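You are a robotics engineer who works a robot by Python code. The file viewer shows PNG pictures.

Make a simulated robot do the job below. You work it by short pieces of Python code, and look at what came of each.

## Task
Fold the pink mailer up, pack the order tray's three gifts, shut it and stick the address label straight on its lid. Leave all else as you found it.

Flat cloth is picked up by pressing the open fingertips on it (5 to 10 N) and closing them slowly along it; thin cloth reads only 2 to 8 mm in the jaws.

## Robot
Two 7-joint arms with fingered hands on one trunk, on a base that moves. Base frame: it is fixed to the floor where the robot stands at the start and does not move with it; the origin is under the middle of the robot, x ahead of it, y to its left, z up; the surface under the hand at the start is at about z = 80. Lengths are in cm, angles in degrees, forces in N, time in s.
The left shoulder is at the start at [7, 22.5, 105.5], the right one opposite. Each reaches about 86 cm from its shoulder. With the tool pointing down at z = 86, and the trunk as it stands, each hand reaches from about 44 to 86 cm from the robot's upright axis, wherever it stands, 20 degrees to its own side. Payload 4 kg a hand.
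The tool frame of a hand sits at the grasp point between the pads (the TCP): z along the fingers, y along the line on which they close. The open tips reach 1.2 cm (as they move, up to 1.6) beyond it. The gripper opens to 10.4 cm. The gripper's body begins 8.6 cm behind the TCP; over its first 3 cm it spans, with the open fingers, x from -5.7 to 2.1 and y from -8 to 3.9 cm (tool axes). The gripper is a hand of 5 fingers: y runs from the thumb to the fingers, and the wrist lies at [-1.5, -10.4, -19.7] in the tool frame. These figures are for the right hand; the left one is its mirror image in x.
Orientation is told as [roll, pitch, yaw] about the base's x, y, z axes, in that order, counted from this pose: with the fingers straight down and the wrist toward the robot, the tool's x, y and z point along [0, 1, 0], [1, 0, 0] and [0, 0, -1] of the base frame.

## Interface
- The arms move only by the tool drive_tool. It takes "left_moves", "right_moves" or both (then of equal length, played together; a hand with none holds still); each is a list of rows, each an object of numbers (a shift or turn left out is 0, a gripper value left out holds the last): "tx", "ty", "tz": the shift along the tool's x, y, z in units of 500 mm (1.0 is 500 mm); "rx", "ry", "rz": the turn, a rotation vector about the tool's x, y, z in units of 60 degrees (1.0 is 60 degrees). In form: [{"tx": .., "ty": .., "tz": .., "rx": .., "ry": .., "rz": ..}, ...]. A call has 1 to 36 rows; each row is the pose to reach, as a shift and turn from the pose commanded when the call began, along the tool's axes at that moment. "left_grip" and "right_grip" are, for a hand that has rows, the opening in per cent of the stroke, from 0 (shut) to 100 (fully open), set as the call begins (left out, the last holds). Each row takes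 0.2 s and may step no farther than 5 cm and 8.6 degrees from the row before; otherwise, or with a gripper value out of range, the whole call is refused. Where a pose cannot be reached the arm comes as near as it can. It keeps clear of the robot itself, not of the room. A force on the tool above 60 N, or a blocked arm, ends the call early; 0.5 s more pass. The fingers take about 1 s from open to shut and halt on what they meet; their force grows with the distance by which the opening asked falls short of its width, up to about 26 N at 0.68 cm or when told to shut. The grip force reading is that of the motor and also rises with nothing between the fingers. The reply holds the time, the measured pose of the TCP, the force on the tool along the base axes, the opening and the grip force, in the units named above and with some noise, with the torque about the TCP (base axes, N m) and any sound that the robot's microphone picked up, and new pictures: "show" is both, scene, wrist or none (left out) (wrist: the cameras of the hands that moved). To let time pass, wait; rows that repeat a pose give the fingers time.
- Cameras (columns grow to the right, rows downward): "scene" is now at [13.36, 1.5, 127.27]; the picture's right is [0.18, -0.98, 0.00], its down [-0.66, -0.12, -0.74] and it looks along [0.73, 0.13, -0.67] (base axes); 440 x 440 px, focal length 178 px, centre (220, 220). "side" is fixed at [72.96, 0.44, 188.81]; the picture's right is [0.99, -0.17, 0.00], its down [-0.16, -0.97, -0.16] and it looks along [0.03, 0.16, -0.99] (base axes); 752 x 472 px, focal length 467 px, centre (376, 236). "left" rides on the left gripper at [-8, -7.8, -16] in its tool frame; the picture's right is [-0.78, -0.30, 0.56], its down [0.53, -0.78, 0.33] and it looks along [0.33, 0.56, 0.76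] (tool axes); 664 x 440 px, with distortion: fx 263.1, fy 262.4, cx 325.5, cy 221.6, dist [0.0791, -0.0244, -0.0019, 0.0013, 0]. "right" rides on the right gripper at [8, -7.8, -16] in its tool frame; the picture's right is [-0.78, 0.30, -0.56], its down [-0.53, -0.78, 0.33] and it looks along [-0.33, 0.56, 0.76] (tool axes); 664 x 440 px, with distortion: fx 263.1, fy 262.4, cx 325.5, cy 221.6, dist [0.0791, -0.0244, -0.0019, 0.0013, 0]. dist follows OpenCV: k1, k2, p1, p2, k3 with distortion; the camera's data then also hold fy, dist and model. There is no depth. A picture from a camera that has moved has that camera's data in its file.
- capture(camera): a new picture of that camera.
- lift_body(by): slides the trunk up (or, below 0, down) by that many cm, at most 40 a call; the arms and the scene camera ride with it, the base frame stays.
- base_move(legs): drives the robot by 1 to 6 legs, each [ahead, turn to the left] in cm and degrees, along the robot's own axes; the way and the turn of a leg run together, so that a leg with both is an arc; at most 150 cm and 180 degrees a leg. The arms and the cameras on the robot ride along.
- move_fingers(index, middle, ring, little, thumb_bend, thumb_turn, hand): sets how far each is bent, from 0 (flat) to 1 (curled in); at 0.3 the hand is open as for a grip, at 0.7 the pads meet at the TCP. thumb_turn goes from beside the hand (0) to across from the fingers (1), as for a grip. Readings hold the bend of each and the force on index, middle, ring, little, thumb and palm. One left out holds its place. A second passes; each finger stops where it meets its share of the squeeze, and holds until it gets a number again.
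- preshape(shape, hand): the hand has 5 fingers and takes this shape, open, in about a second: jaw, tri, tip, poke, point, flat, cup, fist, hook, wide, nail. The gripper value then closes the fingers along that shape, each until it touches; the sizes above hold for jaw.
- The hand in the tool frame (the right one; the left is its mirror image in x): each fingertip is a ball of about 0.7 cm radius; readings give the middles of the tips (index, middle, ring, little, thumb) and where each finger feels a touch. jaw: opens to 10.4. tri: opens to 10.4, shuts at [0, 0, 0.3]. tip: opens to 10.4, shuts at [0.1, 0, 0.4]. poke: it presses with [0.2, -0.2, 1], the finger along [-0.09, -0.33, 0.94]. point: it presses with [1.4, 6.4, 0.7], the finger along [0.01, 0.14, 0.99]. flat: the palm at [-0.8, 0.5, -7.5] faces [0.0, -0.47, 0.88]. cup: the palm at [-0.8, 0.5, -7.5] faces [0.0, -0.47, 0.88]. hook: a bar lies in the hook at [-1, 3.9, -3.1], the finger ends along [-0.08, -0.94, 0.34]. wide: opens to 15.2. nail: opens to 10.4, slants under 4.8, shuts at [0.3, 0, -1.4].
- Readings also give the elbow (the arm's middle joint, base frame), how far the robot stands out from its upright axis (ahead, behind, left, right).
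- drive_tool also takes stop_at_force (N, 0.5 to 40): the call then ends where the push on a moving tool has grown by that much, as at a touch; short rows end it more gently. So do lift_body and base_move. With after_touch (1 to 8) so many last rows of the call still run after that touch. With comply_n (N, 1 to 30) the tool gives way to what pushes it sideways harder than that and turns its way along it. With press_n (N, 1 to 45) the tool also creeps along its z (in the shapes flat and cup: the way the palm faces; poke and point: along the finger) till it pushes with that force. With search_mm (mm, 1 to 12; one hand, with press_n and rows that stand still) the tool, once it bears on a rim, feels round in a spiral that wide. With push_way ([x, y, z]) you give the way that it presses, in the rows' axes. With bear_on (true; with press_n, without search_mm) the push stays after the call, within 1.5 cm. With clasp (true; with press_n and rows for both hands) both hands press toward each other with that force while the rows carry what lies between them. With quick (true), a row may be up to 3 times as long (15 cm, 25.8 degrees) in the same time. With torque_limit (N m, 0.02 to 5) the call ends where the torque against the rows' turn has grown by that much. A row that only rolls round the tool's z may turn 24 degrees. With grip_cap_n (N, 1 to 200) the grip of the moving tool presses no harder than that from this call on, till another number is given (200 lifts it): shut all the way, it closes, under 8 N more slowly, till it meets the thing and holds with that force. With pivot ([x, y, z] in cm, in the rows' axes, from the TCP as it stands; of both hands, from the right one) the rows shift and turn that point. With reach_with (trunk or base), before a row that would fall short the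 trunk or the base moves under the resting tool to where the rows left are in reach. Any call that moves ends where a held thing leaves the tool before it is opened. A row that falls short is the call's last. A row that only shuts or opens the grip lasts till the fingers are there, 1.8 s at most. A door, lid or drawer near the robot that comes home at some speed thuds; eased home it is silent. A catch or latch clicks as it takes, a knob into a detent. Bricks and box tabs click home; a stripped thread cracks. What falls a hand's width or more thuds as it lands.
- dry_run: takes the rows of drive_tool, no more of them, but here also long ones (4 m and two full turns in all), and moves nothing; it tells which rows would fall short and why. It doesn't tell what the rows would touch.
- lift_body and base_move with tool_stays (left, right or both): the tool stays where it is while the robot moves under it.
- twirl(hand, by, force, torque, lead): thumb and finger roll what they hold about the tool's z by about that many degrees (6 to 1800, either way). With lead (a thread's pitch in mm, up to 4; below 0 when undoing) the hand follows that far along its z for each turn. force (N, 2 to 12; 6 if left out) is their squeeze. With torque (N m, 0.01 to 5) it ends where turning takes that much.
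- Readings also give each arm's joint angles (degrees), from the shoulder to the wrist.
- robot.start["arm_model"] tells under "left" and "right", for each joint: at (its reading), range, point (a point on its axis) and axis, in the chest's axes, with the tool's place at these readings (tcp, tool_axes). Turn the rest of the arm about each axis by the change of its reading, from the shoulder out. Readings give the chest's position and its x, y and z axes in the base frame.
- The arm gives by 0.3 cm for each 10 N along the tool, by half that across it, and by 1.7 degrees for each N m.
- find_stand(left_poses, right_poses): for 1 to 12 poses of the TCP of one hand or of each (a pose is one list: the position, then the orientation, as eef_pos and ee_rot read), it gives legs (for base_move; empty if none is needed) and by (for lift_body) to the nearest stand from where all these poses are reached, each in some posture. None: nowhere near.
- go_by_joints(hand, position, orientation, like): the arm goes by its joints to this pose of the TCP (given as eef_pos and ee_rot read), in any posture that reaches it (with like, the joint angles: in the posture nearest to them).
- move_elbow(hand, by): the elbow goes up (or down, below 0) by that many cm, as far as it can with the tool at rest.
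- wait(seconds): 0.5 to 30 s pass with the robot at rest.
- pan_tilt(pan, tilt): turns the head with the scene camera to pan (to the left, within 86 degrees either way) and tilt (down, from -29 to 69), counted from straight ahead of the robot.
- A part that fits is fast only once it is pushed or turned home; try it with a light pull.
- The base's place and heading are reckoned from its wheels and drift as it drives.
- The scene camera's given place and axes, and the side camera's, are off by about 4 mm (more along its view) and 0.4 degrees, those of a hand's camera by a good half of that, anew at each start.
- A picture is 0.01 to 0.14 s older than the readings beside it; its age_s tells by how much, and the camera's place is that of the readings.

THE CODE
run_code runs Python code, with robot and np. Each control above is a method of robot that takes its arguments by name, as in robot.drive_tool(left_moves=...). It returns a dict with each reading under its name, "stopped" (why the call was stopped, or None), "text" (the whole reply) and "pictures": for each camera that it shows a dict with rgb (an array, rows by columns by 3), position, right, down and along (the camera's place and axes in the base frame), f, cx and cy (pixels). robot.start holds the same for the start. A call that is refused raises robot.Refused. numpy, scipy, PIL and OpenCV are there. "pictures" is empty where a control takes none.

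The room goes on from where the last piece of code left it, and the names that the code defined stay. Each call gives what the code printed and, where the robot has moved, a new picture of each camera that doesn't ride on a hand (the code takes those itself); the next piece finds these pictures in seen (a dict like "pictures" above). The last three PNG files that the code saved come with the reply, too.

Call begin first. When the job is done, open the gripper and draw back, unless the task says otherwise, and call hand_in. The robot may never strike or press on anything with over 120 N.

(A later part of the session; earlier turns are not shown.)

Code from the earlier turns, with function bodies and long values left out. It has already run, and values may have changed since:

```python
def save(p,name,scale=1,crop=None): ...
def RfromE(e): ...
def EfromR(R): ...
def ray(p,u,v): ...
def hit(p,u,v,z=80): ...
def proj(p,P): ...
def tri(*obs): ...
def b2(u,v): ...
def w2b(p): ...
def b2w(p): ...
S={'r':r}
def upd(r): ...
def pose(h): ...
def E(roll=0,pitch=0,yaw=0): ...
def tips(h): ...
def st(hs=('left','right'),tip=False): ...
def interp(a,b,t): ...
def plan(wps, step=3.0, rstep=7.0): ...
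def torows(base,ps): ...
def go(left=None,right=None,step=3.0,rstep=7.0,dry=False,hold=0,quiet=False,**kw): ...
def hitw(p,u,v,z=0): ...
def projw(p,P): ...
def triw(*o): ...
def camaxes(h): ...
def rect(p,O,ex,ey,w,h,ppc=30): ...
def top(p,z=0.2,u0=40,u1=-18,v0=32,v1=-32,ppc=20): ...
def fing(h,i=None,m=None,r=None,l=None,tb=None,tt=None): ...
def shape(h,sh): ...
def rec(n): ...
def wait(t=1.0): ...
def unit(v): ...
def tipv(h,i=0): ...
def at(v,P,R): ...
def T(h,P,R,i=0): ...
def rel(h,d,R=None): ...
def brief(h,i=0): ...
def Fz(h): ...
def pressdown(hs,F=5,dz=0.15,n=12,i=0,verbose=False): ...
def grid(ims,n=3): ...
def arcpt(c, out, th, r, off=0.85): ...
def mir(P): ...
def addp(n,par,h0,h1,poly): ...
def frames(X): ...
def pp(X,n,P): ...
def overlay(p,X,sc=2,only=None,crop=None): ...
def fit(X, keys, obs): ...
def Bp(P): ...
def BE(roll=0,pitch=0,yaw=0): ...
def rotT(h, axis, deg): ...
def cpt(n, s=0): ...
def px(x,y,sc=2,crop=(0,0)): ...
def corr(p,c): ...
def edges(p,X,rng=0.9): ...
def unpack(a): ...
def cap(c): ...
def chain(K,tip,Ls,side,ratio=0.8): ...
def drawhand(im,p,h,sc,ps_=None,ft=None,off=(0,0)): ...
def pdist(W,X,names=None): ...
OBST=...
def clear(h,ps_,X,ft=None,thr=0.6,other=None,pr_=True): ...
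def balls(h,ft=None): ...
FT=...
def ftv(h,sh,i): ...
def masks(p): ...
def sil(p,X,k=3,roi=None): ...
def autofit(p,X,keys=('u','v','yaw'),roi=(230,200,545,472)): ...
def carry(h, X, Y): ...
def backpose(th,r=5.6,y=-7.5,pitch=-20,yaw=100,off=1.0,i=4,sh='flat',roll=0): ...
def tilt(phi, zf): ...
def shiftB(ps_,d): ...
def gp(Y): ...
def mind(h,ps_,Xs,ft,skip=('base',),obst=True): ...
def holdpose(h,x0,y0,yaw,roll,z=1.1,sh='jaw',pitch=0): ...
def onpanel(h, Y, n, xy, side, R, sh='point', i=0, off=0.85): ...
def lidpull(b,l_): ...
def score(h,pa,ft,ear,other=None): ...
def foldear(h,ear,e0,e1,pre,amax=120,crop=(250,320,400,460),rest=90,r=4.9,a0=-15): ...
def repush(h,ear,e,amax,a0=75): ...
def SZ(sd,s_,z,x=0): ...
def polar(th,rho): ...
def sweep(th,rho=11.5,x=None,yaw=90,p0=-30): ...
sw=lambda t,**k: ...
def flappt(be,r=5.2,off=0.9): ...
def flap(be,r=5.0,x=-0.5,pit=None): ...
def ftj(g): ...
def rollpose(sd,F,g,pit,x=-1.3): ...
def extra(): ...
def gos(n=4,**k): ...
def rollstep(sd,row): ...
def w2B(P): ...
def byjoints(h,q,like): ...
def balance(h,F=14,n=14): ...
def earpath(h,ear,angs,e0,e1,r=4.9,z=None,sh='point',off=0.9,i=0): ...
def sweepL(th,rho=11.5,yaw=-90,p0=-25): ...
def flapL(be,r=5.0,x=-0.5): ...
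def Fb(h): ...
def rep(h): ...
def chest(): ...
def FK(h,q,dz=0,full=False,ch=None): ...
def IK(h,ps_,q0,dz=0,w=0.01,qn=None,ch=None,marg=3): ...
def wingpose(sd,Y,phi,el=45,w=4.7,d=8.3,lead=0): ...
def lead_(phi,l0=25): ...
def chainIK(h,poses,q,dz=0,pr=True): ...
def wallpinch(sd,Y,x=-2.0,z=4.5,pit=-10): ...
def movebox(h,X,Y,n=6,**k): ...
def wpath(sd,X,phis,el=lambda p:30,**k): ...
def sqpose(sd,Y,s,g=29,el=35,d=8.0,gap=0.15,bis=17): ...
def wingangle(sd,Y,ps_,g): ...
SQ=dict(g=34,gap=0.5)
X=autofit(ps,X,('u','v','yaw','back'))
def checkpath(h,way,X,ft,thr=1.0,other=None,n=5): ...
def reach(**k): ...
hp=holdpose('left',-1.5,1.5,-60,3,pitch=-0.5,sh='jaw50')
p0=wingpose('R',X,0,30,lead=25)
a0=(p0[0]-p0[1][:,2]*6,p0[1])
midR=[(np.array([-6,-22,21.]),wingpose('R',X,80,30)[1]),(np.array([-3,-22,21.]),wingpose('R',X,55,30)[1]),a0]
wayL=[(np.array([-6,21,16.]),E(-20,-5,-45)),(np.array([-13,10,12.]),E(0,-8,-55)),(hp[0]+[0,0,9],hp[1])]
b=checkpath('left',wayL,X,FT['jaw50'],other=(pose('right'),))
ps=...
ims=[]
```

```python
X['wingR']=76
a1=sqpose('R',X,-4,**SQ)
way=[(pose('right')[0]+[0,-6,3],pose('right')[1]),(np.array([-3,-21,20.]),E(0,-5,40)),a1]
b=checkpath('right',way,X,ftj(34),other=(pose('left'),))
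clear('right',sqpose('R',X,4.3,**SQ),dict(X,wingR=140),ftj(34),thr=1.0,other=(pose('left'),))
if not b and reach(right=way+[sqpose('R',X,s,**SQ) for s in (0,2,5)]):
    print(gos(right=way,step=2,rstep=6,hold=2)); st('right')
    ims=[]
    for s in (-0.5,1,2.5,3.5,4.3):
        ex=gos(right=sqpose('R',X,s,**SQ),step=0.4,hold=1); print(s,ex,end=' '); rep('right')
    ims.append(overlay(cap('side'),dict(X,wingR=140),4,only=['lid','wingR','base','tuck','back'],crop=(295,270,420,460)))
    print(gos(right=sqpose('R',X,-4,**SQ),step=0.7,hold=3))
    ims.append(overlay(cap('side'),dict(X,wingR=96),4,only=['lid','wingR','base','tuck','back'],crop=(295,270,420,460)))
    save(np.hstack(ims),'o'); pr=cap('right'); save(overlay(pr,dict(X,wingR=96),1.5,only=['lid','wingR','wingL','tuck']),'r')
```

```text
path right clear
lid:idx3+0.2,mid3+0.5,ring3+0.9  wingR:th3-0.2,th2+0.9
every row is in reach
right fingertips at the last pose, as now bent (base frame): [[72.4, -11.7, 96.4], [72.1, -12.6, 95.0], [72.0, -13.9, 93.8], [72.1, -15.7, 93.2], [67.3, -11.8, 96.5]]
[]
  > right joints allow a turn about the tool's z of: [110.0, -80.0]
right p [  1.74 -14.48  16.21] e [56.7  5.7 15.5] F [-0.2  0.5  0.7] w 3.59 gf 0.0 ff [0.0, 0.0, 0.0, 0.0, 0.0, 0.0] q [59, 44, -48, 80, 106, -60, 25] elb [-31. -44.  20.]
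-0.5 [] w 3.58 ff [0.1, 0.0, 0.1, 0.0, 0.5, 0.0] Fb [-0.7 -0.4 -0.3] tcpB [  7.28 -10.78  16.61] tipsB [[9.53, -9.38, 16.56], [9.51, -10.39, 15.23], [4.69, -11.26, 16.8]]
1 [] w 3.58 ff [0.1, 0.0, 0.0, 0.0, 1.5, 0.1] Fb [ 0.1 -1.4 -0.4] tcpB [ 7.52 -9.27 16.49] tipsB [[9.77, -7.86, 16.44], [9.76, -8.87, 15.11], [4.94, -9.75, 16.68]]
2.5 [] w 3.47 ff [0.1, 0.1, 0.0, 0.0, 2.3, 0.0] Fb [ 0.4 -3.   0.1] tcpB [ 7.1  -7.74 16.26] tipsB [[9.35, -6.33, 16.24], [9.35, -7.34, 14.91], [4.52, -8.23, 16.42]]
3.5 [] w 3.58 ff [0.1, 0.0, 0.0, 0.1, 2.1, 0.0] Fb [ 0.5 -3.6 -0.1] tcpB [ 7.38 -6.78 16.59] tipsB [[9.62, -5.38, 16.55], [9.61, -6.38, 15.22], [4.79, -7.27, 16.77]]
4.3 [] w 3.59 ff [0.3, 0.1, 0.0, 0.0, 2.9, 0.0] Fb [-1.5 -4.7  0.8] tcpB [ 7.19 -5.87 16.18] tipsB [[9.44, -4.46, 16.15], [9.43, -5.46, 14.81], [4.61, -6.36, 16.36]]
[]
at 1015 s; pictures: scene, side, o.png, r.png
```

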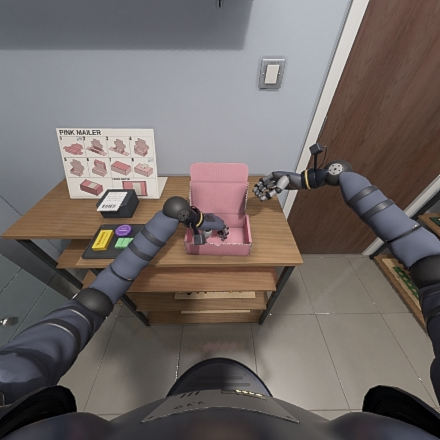

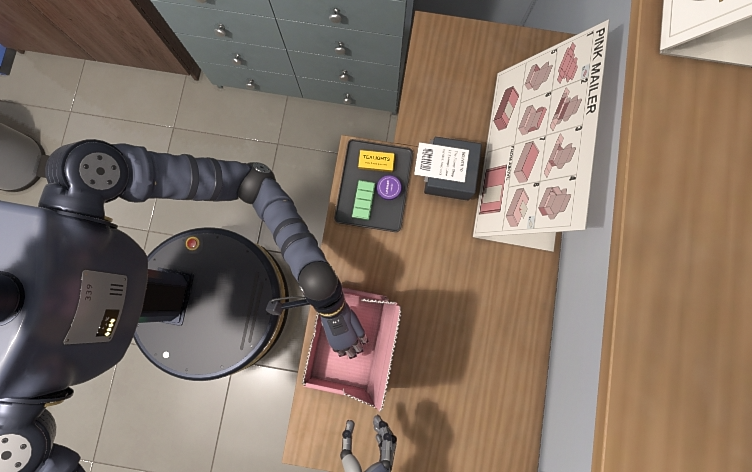

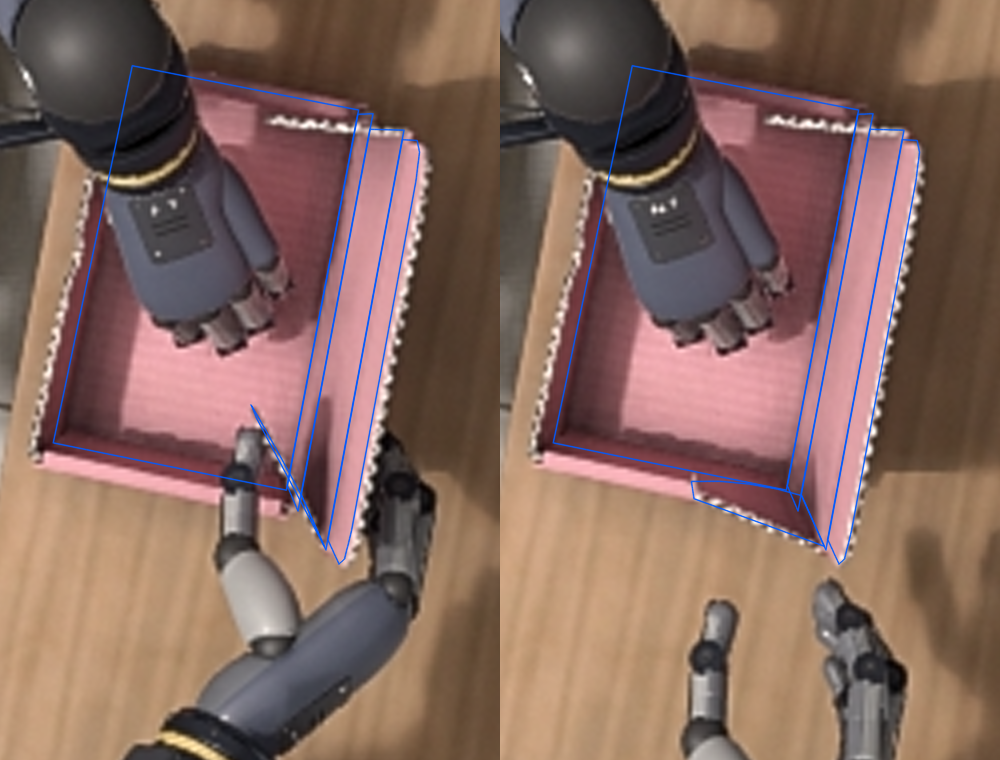

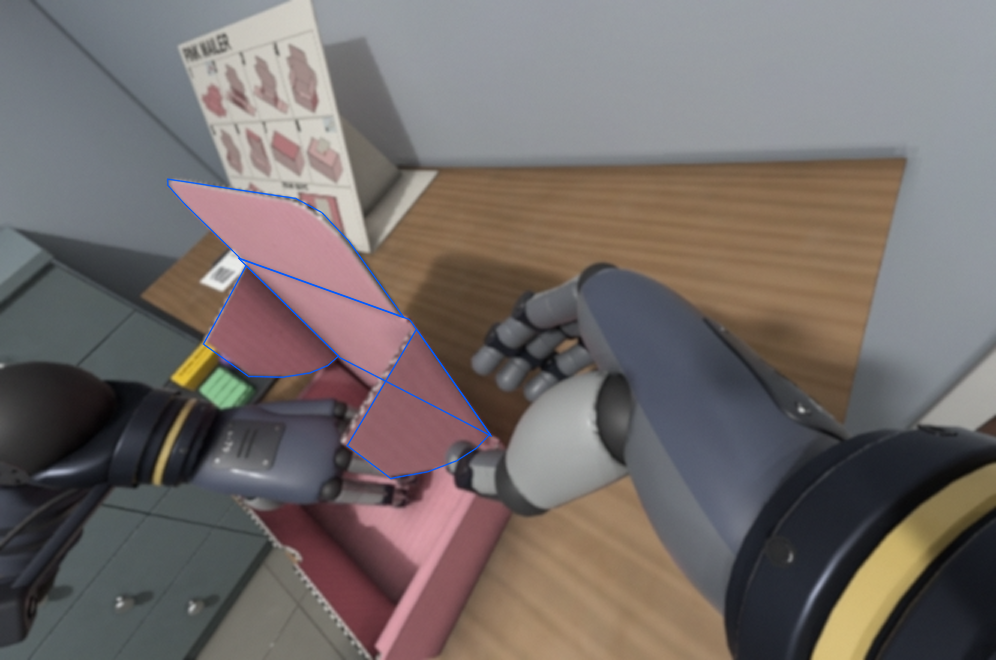

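```python
X['wingR']=95
parkR=(np.array([-10,-24,18.]),E(0,-10,30))
wr=[(pose('right')[0]+[-3,-6,2],pose('right')[1]),parkR]
if not checkpath('right',wr,X,ftj(34)) and reach(right=wr): print(gos(right=wr,step=2.5))
P=pose('left')
v1=(np.array([-2,43,13.]),E(0,-5,0)); v2=(np.array([-4,44,13.]),E(0,-15,-45))
wl=[(P[0]+[0,0,9],P[1]),(np.array([-13,10,13.]),P[1]),(np.array([-10,28,13.]),E(0,-5,-30)),v2]
b=checkpath('left',wl+[v1],X,FT['jaw50'],n=8)
if reach(left=wl+[v1]):
    print(gos(left=wl[0],step=1.5)); print(gos(left=wl[1:],step=2.5,hold=2)); G2=cap('left')
    print(gos(left=v1,step=2.5,hold=2)); G1=cap('left'); GS=cap('side')
    save(G1,'g1',2); save(G2,'g2',2); st()
```

```text
path right clear
every row is in reach
right fingertips at the last pose, as now bent (base frame): [[54.8, -24.9, 97.9], [55.1, -26.6, 97.9], [55.4, -28.2, 98.4], [55.7, -29.7, 99.6], [50.0, -26.5, 97.2]]
[]
path left clear
every row is in reach
left fingertips at the last pose, as now bent (base frame): [[84.7, 33.5, 92.4], [85.2, 35.1, 92.4], [85.8, 36.6, 92.7], [86.4, 38.0, 93.9], [78.9, 36.1, 92.0]]
['stopped in row 3 (left hand): the held thing left the tool; the commanded pose is now the measured one']
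[]
[]
  > left joints allow a turn about the tool's z of: [160.0, -60.0]
left p [-1.83 42.91 13.24] e [ 0.  -5.1  0.2] F [ 0.6  0.4 -0.8] w 5.17 gf 0.0 ff [0.0, 0.0, 0.0, 0.1, 0.0, 0.0] q [30, 48, 2, 101, 47, -87, 7] elb [-39.  47.  14.]
right p [ -9.88 -24.09  17.95] e [-0.2 -9.9 30.2] F [-0.8  0.7  0.9] w 3.44 gf 0.1 ff [0.1, 0.0, 0.0, 0.1, 0.0, 0.1] q [60, 71, -47, 124, 74, -63, 21] elb [-42. -53.  26.]
at 1028 s; pictures: scene, side, g1.png, g2.png
```

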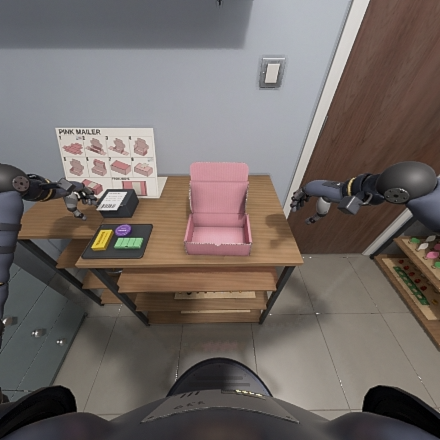

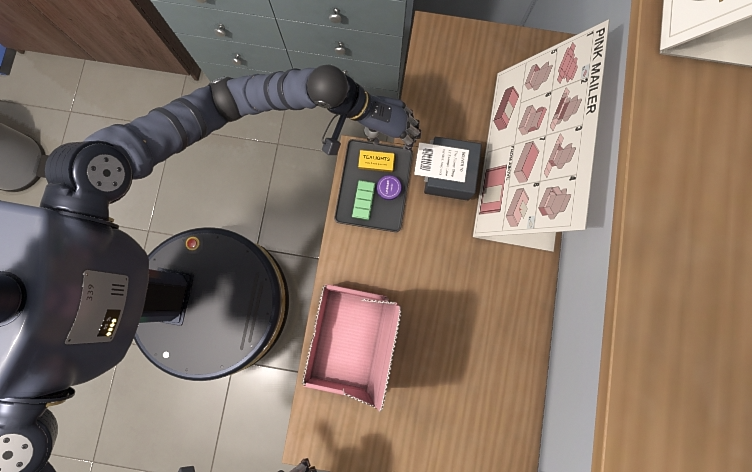

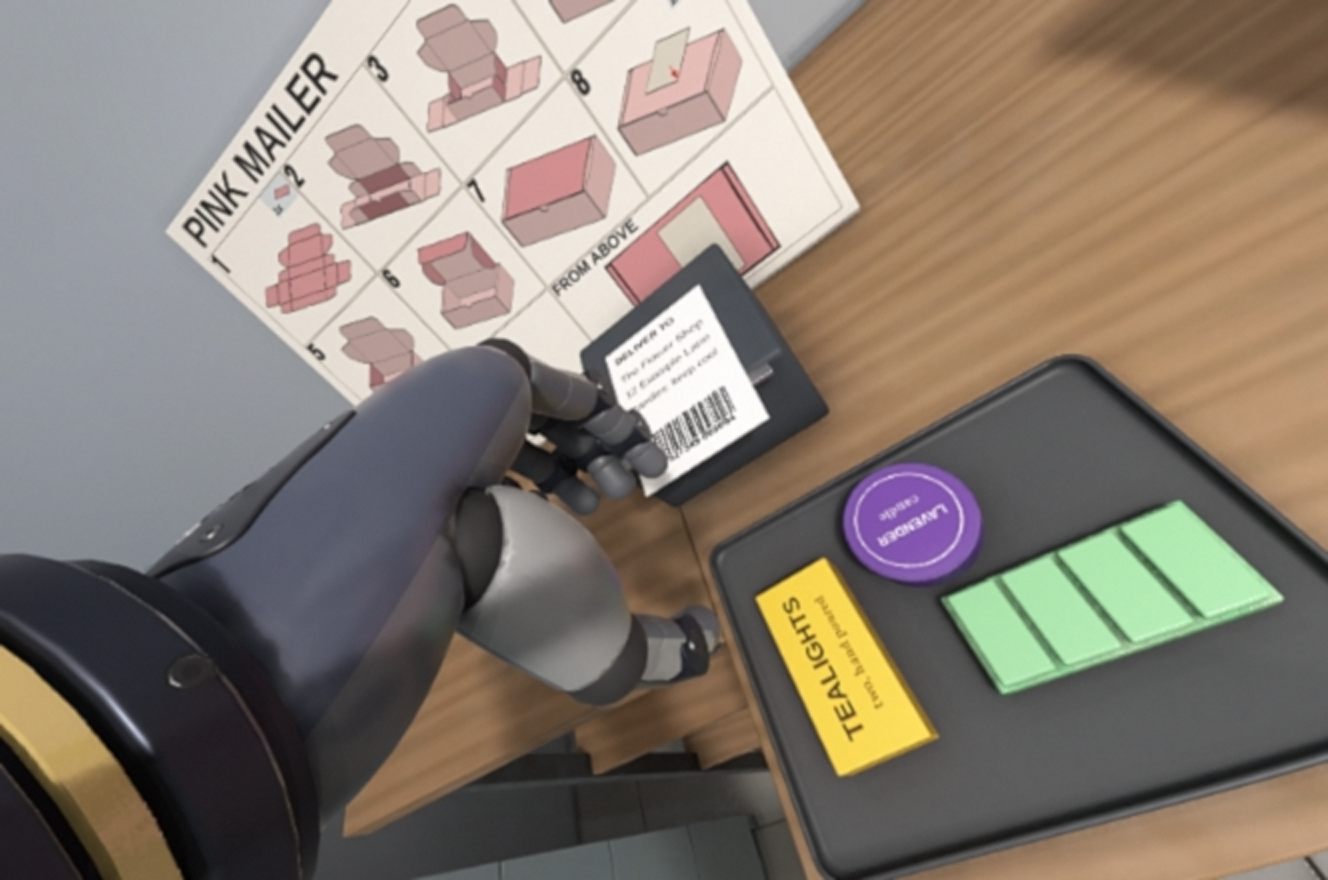

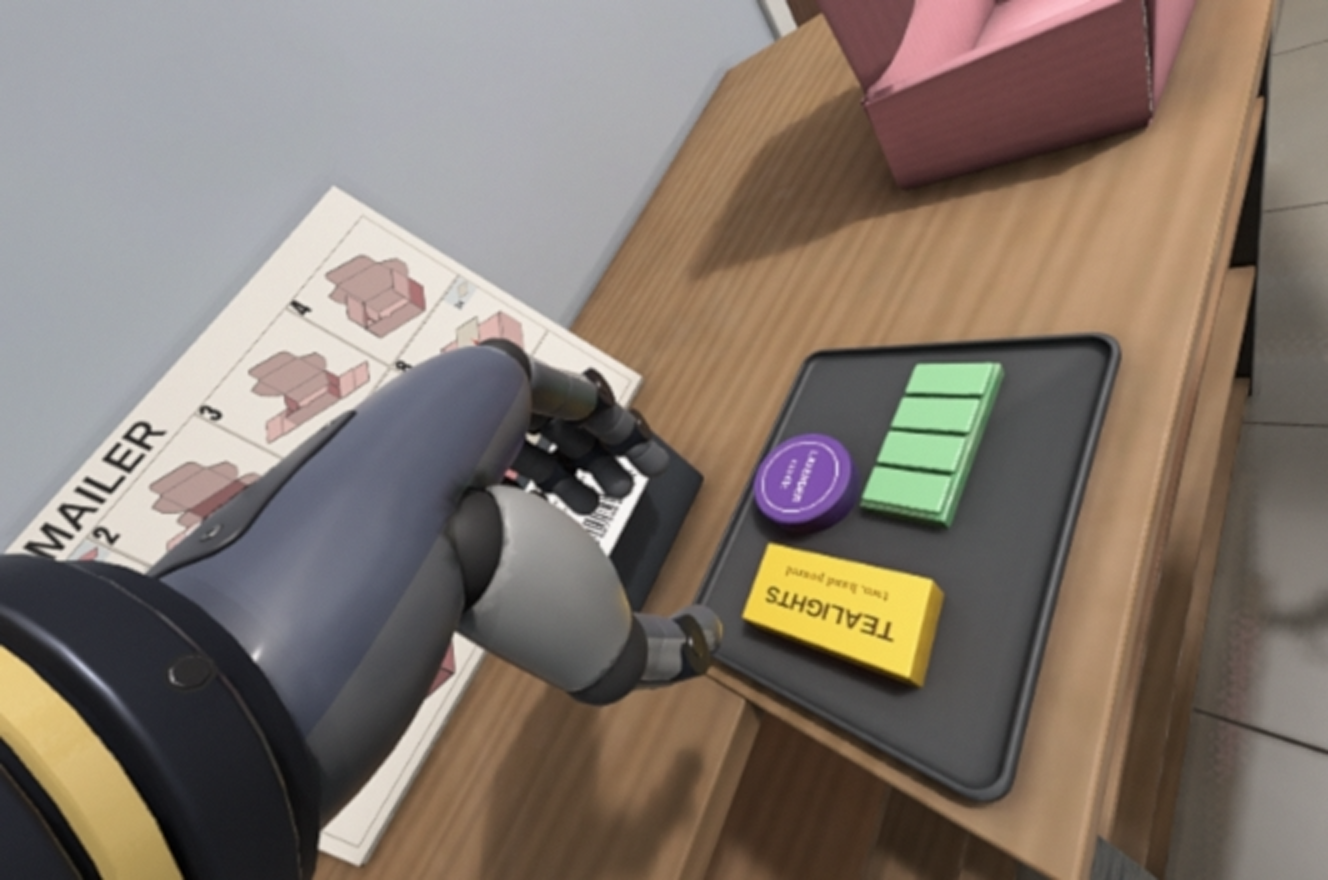

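```python
cs=(325,125)
def t3(a,b,c):
    o=[]
    if a: o.append((G1,*px(*a)))
    if b: o.append((G2,*px(*b)))
    if c: o.append((GS,*px(*c,8,cs)))
    P,e=triw(*o); return P.round(2),np.round(e,2)
print('tea')
for a,b,c in [((756,596),(743,616),(556,224)),((825,558),(768,544),(543,364)),((920,745),(932,579),(265,340)),((840,775),(914,678),(281,199))]: print(t3(a,b,c))
print('tea bottom', t3((938,737),(943,594),None), hitw(G2,*px(922,686),0.3))
print('bar')
for a,b,c in [((947,601),(863,499),(400,463)),((1176,501),(916,364),(350,757)),((1271,598),(992,363),(217,738)),((1003,686),(938,512),(270,442))]: print(t3(a,b,c))
print('bar bottom',[hitw(G2,*px(*p),0.3).round(2) for p in [(862,516),(946,528),(1003,375)]])
print('tin',t3((909,519),(802,478),(513,496)))
print('label')
for a,b,c in [((605,357),None,(1153,200)),((699,285),None,(1118,458)),((769,417),None,(713,397)),((646,496),None,(754,140))]: print(t3(a,b,c))
save(top(G1,2.2,8,-16,50,24,36),'t1'); save(top(G2,2.2,8,-16,50,24,36),'t2')
```

```text
tea
(array([-1.22, 44.57,  1.76]), array([0.21, 0.14, 0.33]))
(array([-0.95, 40.38,  1.64]), array([0.19, 0.02, 0.2 ]))
(array([-9.33, 40.02,  2.04]), array([0.26, 0.07, 0.2 ]))
(array([-9.54, 44.07,  1.76]), array([0.19, 0.15, 0.3 ]))
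tea bottom (array([-9.21, 39.86,  0.03]), array([0.06, 0.06])) [-9.5  43.97  0.3 ]
bar
(array([-4.85, 36.66,  1.38]), array([0.26, 0.09, 0.35]))
(array([-4.75, 27.84,  1.14]), array([0.12, 0.01, 0.12]))
(array([-8.58, 27.92,  1.15]), array([0.11, 0.16, 0.1 ]))
(array([-8.56, 36.67,  1.74]), array([0.23, 0.07, 0.18]))
bar bottom [array([-4.61, 37.12,  0.3 ]), array([-8.55, 36.87,  0.3 ]), array([-8.74, 28.07,  0.3 ])]
tin (array([-1.21, 36.11,  1.71]), array([0.26, 0.1 , 0.29]))
label
(array([15.69, 46.21,  7.39]), array([0.17, 0.17]))
(array([15.67, 38.53,  7.27]), array([0.18, 0.18]))
(array([ 4.09, 38.47,  7.39]), array([0.14, 0.14]))
(array([ 4.19, 46.25,  7.22]), array([0.14, 0.14]))
at 1028 s; pictures: t1.png, t2.png
```

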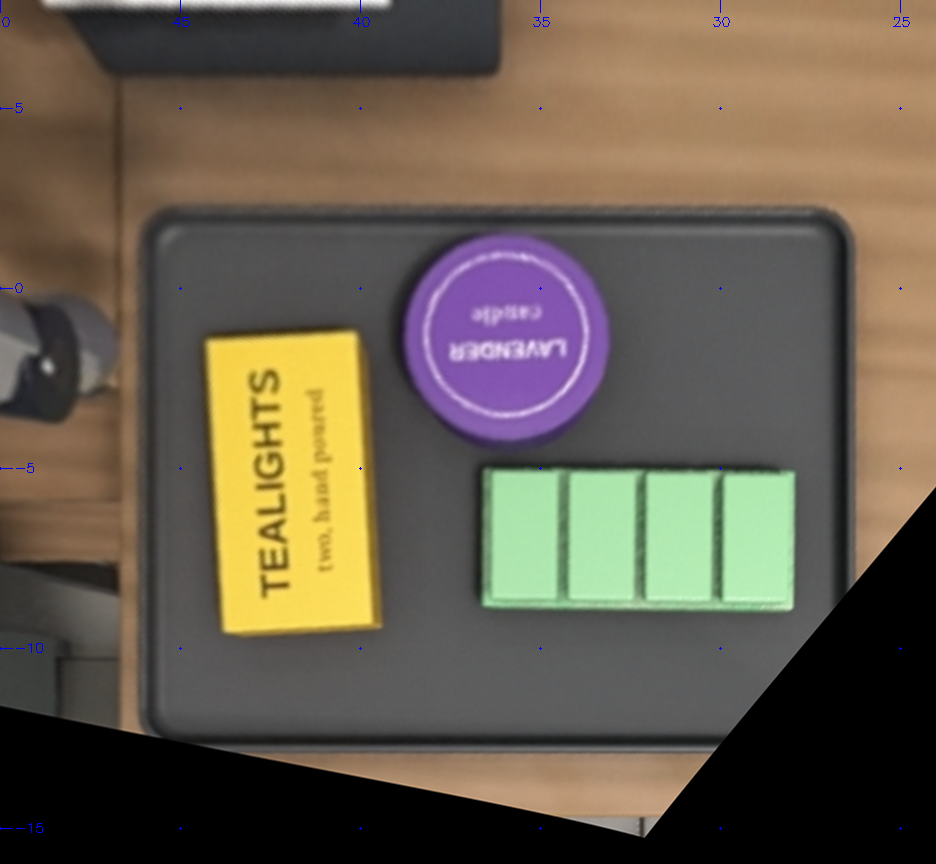

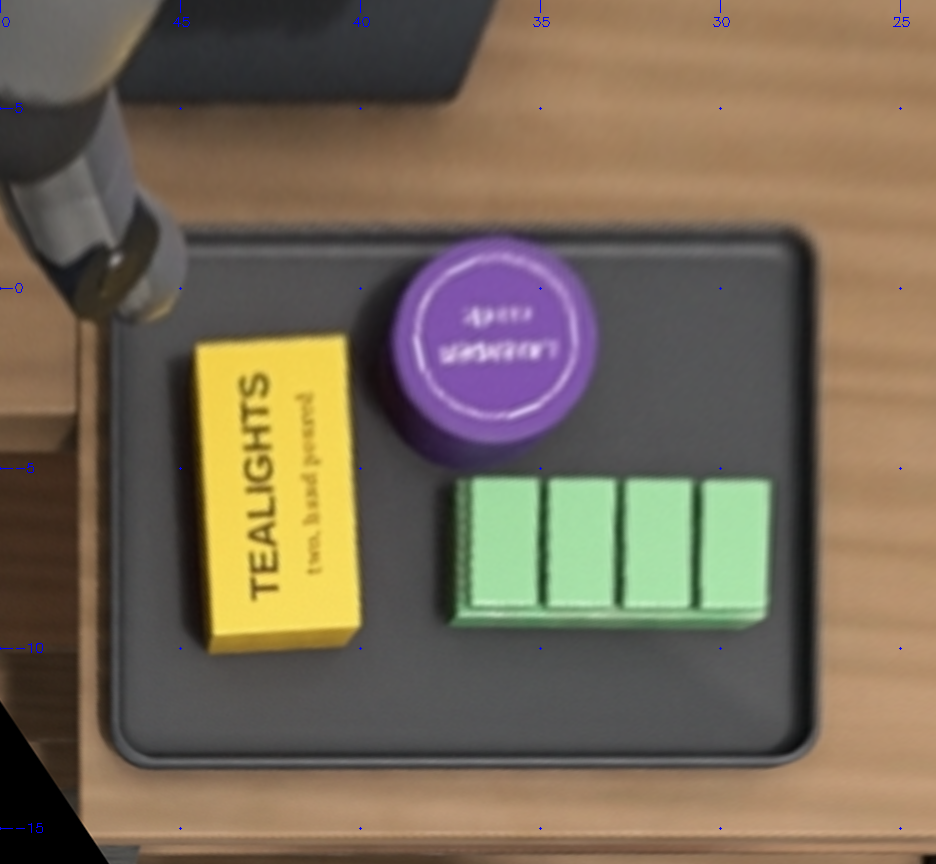

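```python
OBST.pop('gifts',None)
OBST.update({'tray':([-12.6,26.3,0],[2.5,46.7,0.3]),'rimL':([-12.6,46.1,0],[2.5,46.7,0.85]),'rimB':([1.9,26.3,0],[2.5,46.7,0.85]),'rimF':([-12.6,26.3,0],[-12.0,46.7,0.85]),'rimR':([-12.6,26.3,0],[2.5,26.9,0.85]),
 'tea':([-9.4,40.1,0],[-1.1,44.3,2.0]),'bar':([-8.65,27.85,0],[-4.75,36.85,1.45]),'tin':([-3.2,34.1,0],[0.8,38.1,2.0]),'tin2':([-4.05,35.1,0],[1.65,37.1,2.0]),'tin3':([-2.2,33.25,0],[-0.2,38.95,2.0]),
 'disp':([6.3,35.5,0],[19,49,7.2]),'label':([4.1,38.5,7.1],[15.7,46.3,7.5])})
print(ftj(50).round(2).tolist())
gT=(np.array([-6.3,42.15,1.5]),E(0,0,-87))
clear('left',gT,X,ftj(50),thr=0.6)
pT=(Bp([1.5,1.8,1.55]),BE(0,0,0))
clear('left',pT,X,ftj(48),thr=1.0); clear('left',(pT[0]+[0,0,8],pT[1]),X,ftj(48),thr=1.5)
hov=(gT[0]+[0,0,4],gT[1])
way=[(np.array([-6,42.5,12]),gT[1]),hov]
b=checkpath('left',way,X,ftj(50))
if reach(left=way+[gT,(gT[0]+[0,0,10],gT[1]),(Bp([-3,14,11]),BE(0,0,-30)),(Bp([-3,1.8,10.5]),pT[1]),(pT[0]+[0,0,7],pT[1]),pT]) and not b:
    print(gos(left=way,left_grip=50,step=2,hold=2)); st('left'); pl=cap('left'); save(pl,'l',2); save(cap('side'),'s',6,crop=(325,110,445,240))
```

```text
[[0.62, 3.27, 0.44], [-1.08, 3.36, 0.41], [-2.71, 3.39, 0.0], [-4.19, 3.39, -1.27], [-0.01, -3.36, 0.31]]
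table:idx3+0.4,mid3+0.4,th3+0.4  tray:idx3+0.1,mid3+0.1,th3+0.1,ring3+0.5  rimL:th3-0.1  tea:th3+0.5,ring3+0.5,mid3+0.5,idx3+0.5  bar:mid2+0.1,mid3+0.1,idx3+0.4,idx2+0.4  tin:ring3-0.6,ring2-0.2,lit3+0.5  tin2:ring2-0.1,ring3-0.1,mid2+0.1,mid3+0.1  tin3:lit3+0.1,ring3+0.4,ring2+0.4
base:idx3+0.1,mid3+0.1,th3+0.2,ring3+0.5  back:mid2-0.8,mid1-0.8,ring2-0.7,ring1-0.7  lid:mid1+0.6,ring1+0.6,lit2+0.9,lit1+0.9  table:idx3+0.4,mid3+0.4,th3+0.5,ring3+0.9
lid:mid2+0.0,mid1+0.0,ring2+0.2,ring1+0.2  wingL:palm+1.2,lit1+1.4
path left clear
every row is in reach
left fingertips at the last pose, as now bent (base frame): [[69.6, -5.4, 81.1], [70.2, -3.8, 81.2], [70.8, -2.3, 81.5], [71.5, -0.9, 82.7], [63.6, -2.5, 81.2]]
[]
  > left joints allow a turn about the tool's z of: [90.0, -240.0]
left p [-6.23 42.07  5.42] e [  0.2   0.  -86.9] F [ 0.7  0.2 -0.4] w 5.17 gf 0.0 ff [0.1, 0.0, 0.0, 0.0, 0.1, 0.1] q [48, 55, -29, 66, 96, -100, -84] elb [-36.  49.  20.]
at 1032 s; pictures: scene, side, l.png, s.png
```

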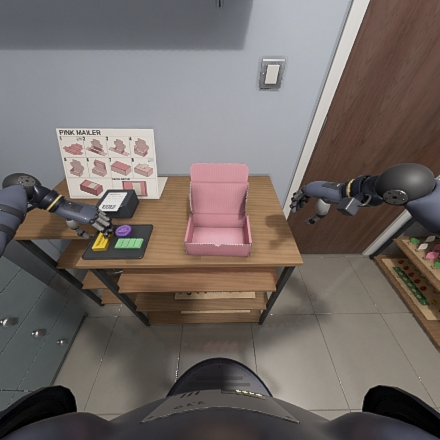

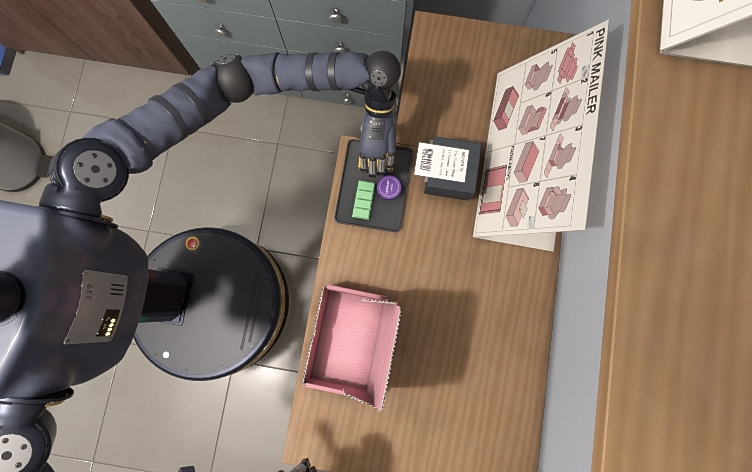

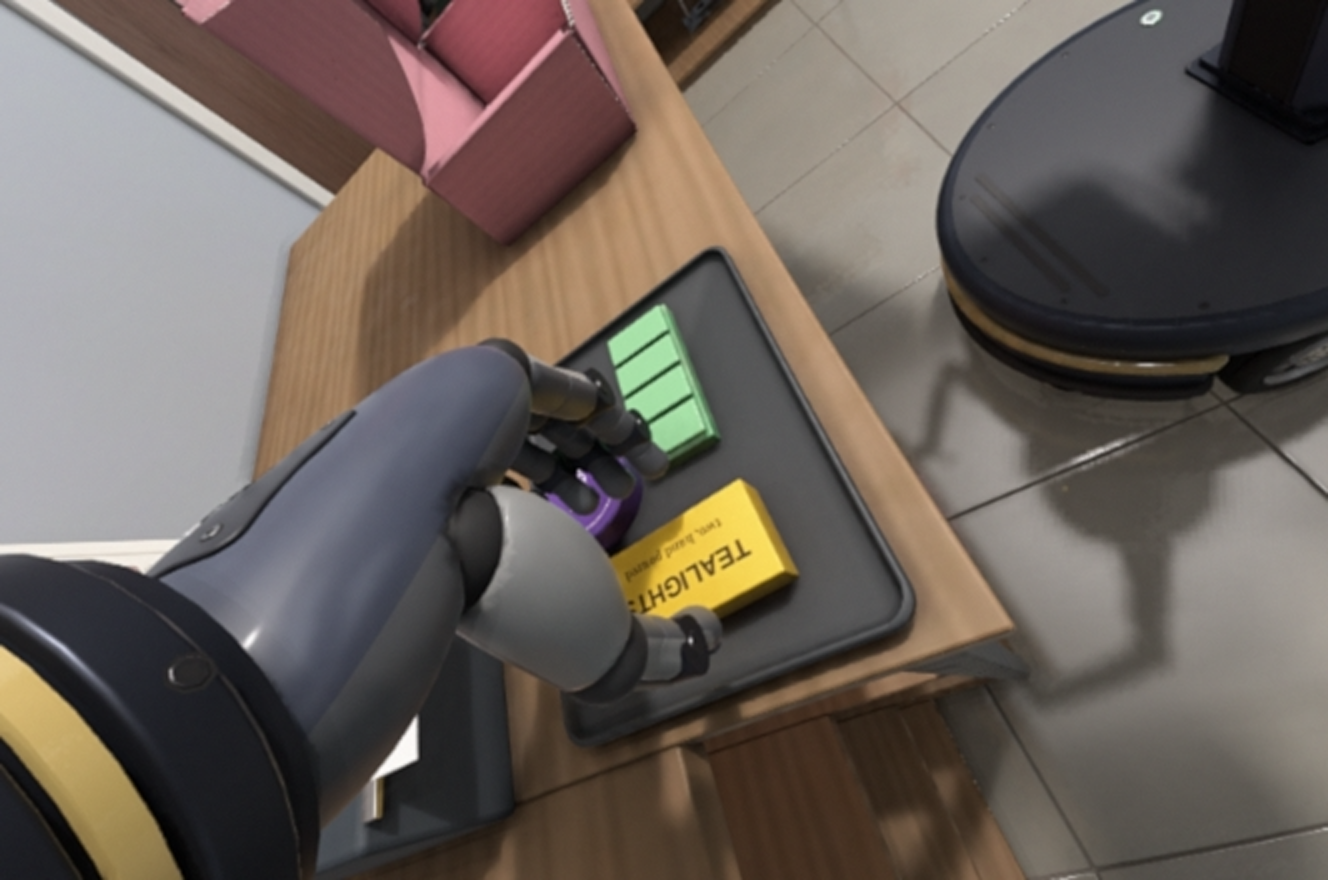

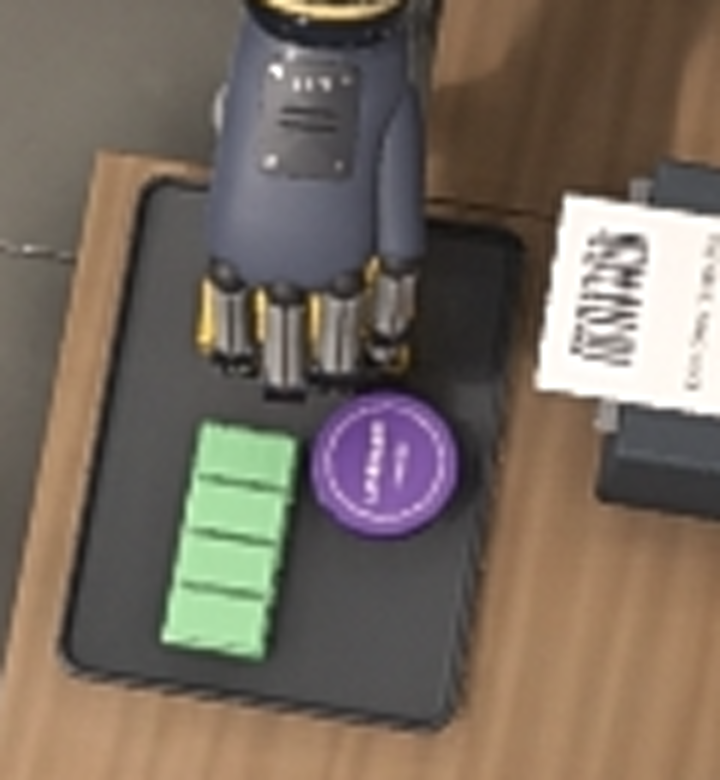

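```python
gT=(np.array([-7.05,42.1,1.55]),E(0,0,-87))
clear('left',gT,X,ftj(47),thr=0.3)
print(gos(left=(gT[0]+[0,0,2],gT[1]),left_grip=47,step=1,hold=4))
r=go(left=gT,step=0.3,stop_at_force=3,hold=1); print(tips('left').round(2).tolist())
pl=cap('left'); save(pl,'l0',1.5)
if not r.get('stopped') and max(S['r']['left_finger forces'])<1.5:
    print(gos(left=(None,None),left_grip=0,grip_cap_n=12,hold=7)); st('left',tip=True)
    print(gos(left=rel('left',[0,0,4]),step=0.6,hold=2)); st('left')
    pl=cap('left'); save(pl,'l',1.5)
```

```text
tray:idx3+0.1,mid3+0.1,th3+0.2  rimL:th3+0.1  tea:th3+0.3  bar:mid3+0.1,mid2+0.1  tin:ring3+0.1,ring2+0.2  tin2:ring3-0.1,ring2-0.1  tin3:lit3+0.3
[]
  > left joints allow a turn about the tool's z of: [90.0, -240.0]
left p [-6.97 42.13  1.76] e [  0.2   0.1 -86.9] F [0.3 0.2 0.4] w 4.98 gf 0.0 ff [0.0, 0.1, 0.0, 0.0, 0.0, 0.0] q [44, 55, -28, 66, 96, -96, -86] elb [-37.  48.  19.]
[[-7.4, 38.95, 1.37], [-5.63, 38.95, 1.39], [-4.03, 39.03, 1.78], [-2.44, 39.0, 3.0], [-7.22, 45.42, 1.47]]
[]
  > left joints allow a turn about the tool's z of: [90.0, -240.0]
left p [-6.96 42.12  1.79] e [  0.2   0.  -86.9] F [-0.6 -1.4  0.4] w 3.55 gf 11.3 ff [6.5, 3.2, 1.2, 0.0, 11.1, 0.0] q [44, 55, -28, 66, 96, -96, -86] elb [-37.  48.  19.]
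   tips [[-7.3, 39.6, 1.46], [-5.62, 39.6, 1.44], [-4.07, 39.82, 1.87], [-2.56, 40.22, 3.05], [-7.22, 44.8, 1.45]] bend [0.56, 0.56, 0.57, 0.61, 0.55, 1.0]
[]
  > left joints allow a turn about the tool's z of: [90.0, -240.0]
left p [-6.88 42.03  5.63] e [  0.2   0.  -86.9] F [-0.2 -0.1 -1.4] w 3.63 gf 11.9 ff [6.2, 3.5, 1.6, 0.1, 11.4, 0.0] q [47, 56, -28, 68, 97, -100, -83] elb [-36.  49.  20.]
at 1039 s; pictures: scene, side, l0.png, l.png
```

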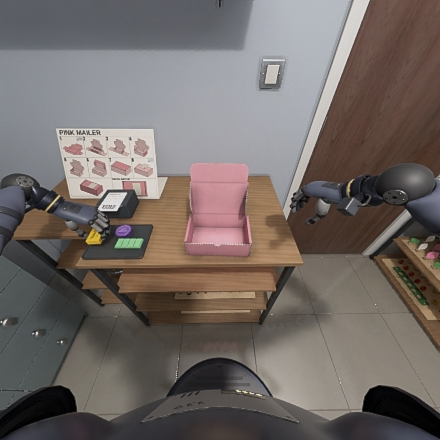

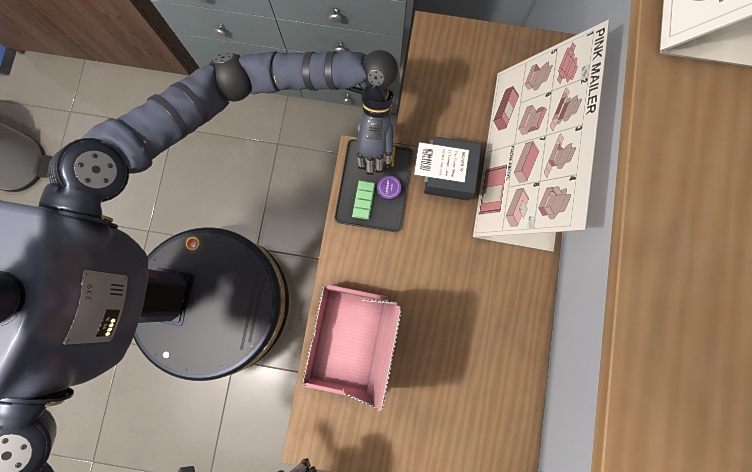

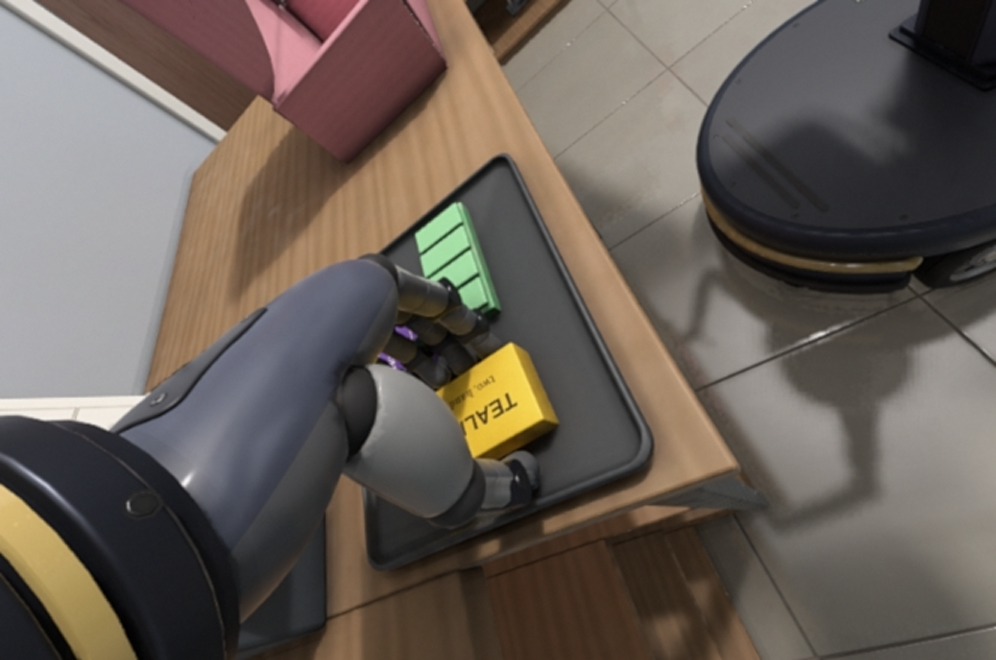

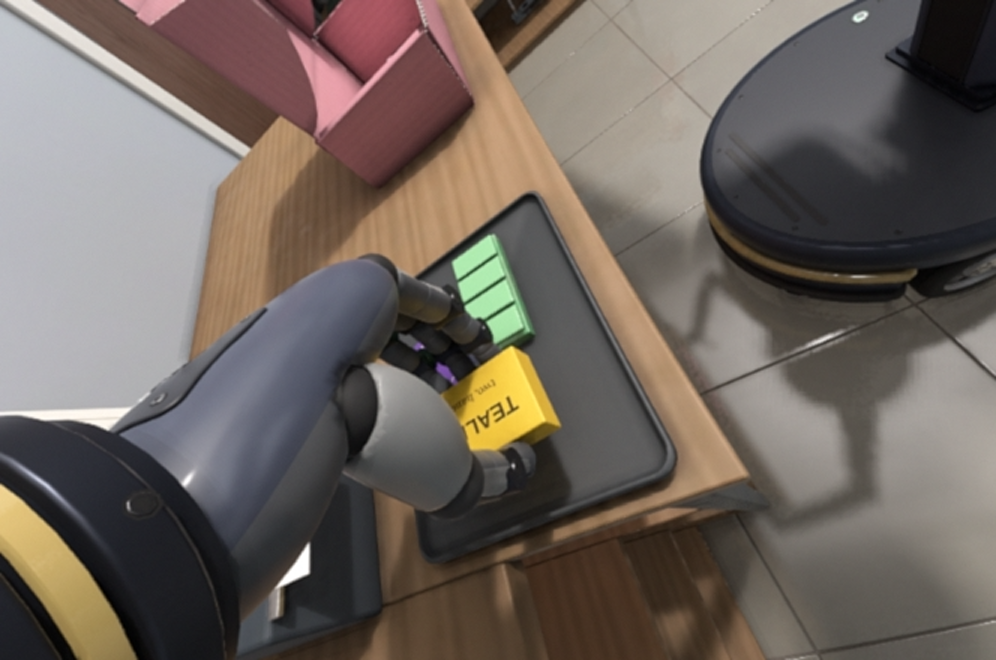

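```python
OBST.pop('tea',None)
pT=(Bp([0.2,1.0,1.85]),BE(0,0,0))
clear('left',pT,X,ftj(46),thr=0.6)
way=[(pose('left')[0]+[0,0,6],pose('left')[1]),(Bp([-5,22,11.5]),BE(0,0,-35)),(Bp([-6.5,10,11.5]),BE(0,0,-10)),(Bp([-5,1.0,11]),pT[1]),(Bp([-0.3,1.0,9.5]),pT[1]),(pT[0]+[0,0,1.2],pT[1])]
b=checkpath('left',way,X,ftj(36),thr=0.5,n=6)
if reach(left=way+[pT]) and not b:
    r=go(left=way[:4],step=1.5,rstep=4); 
    if not r.get('stopped'): r=go(left=way[4:],step=0.8,hold=1)
    if not r.get('stopped'):
        r=go(left=(pT[0]+[0,0,-0.2],pT[1]),step=0.2,stop_at_force=2.5,hold=1); rep('left')
    save(cap('left'),'l',1.5); save(cap('right'),'r',1.5)
```

```text
base:idx3+0.4,mid3+0.4,th3+0.5  back:mid2+0.6,mid1+0.6
path left clear
every row is in reach
left fingertips at the last pose, as now bent (base frame): [[67.5, -5.4, 81.5], [68.1, -3.8, 81.5], [68.7, -2.2, 81.9], [69.0, -0.7, 83.1], [62.9, -3.0, 81.6]]
  > left joints allow a turn about the tool's z of: [240.0, -100.0]
left p [-9.98  1.06 10.99] e [-0.3  0.2 -1.8] F [-0.3 -0.1 -0.2] w 3.63 gf 12.1 ff [6.5, 3.2, 1.4, 0.0, 11.0, 0.1] q [65, 20, -65, 116, 36, -107, 73] elb [-23.  31.  19.]
  > left joints allow a turn about the tool's z of: [210.0, -110.0]
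left p [-4.93  0.73  3.11] e [ 0.1 -0.2 -1.8] F [-0.3 -0.3 -0.7] w 3.63 gf 12.2 ff [6.5, 3.2, 1.4, 0.0, 11.1, 0.1] q [60, 20, -70, 104, 28, -93, 69] elb [-24.  32.  16.]
  > left joints allow a turn about the tool's z of: [210.0, -110.0]
left p [-4.76  1.03  1.64] e [ 0.2 -0.2 -1.8] F [-0.6 -0.3 -0.3] w 3.63 gf 12.4 ff [5.6, 3.2, 1.8, 0.0, 10.7, 0.0] q [58, 20, -70, 103, 27, -91, 69] elb [-25.  32.  15.]
w 3.63 ff [5.6, 3.2, 1.8, 0.0, 10.7, 0.0] Fb [-0.6 -0.3 -0.3] tcpB [0.33 1.19 1.64] tipsB [[2.83, 0.6, 1.22], [2.83, 2.3, 1.36], [-2.33, 1.2, 1.44]]
at 1052 s; pictures: scene, side, l.png, r.png
```

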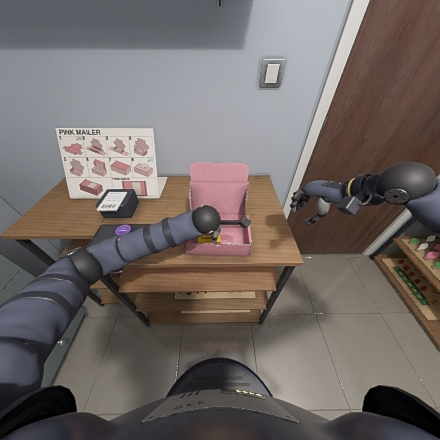

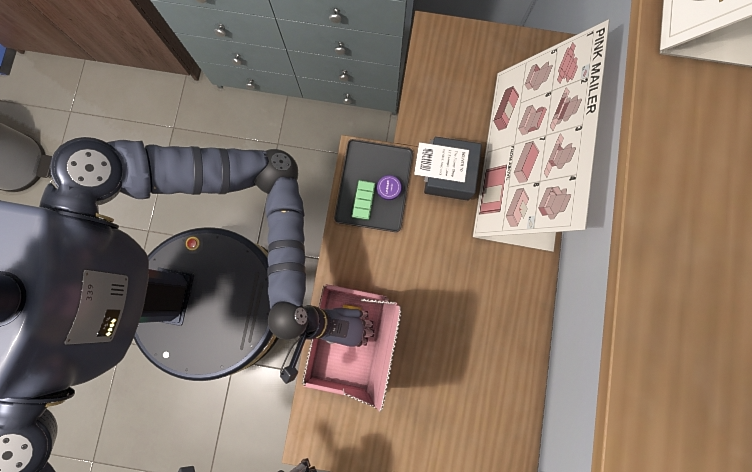

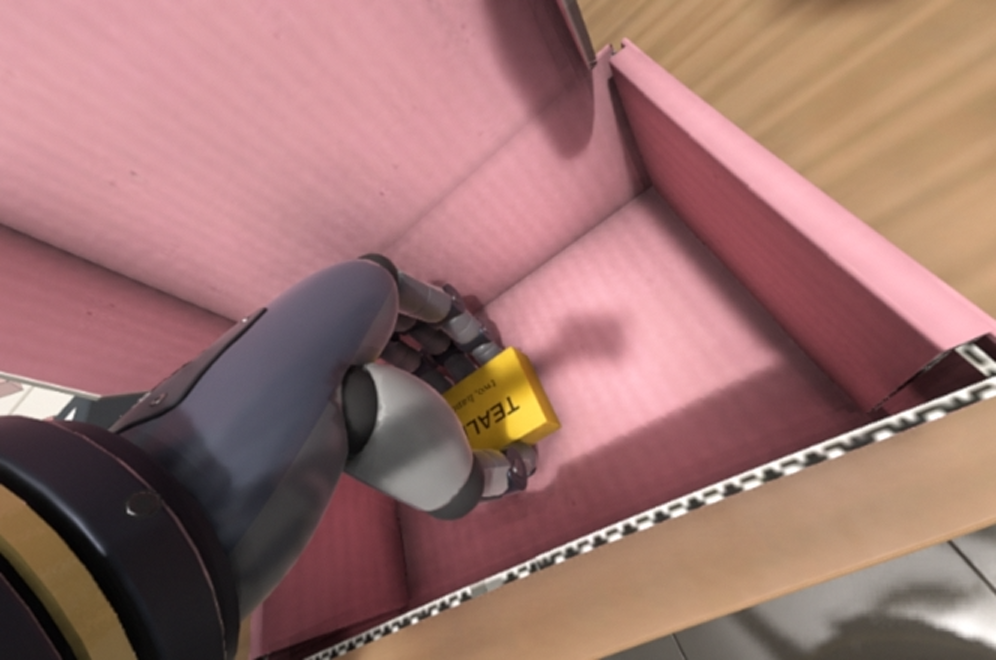

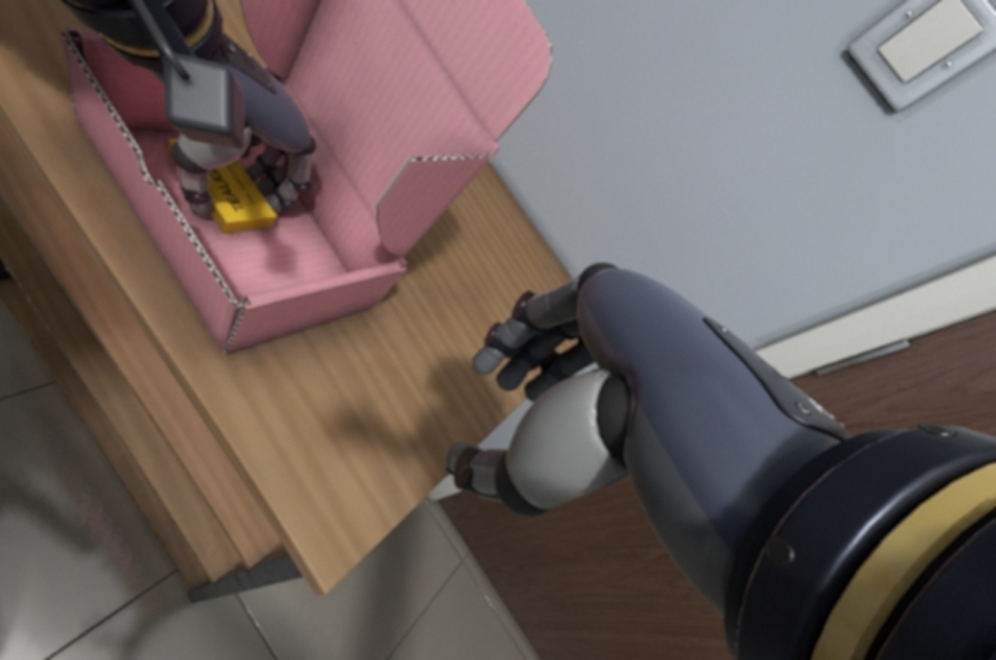

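```python
def setdown(h,n=6,dz=0.1,F=1.8):
    for k in range(n):
        go(**{h:rel(h,[0,0,-dz])},hold=3,quiet=True); f=Fb(h)[2]; print(round(pose(h)[0][2],2),f,end=' | ')
        if f>F: break
    print()
setdown('left')
print(gos(left=(None,None),left_grip=47,hold=5)); 
print(gos(left=rel('left',[0,0,2.6]),step=0.6)); save(cap('left'),'l0',1.5)
q0=(Bp([-4.3,2.0,4.0]),BE(0,0,0)); q1=(Bp([-4.2,2.0,1.75]),BE(0,0,0)); q2=(Bp([0.1,2.0,1.75]),BE(0,0,0))
for q_ in (q0,q1,q2): clear('left',q_,X,ftj(0),thr=0.6)
```

```text
1.49 -1.3 | 1.54 2.6 | 
[]
[]
front:th2-0.6,th3-0.2,th1+0.4
base:idx3+0.3,mid3+0.3,th3+0.4  front:th1-1.3,th2-1.0,th3-0.1
base:idx3+0.3,mid3+0.3,th3+0.4
at 1058 s; pictures: scene, side, l0.png
```

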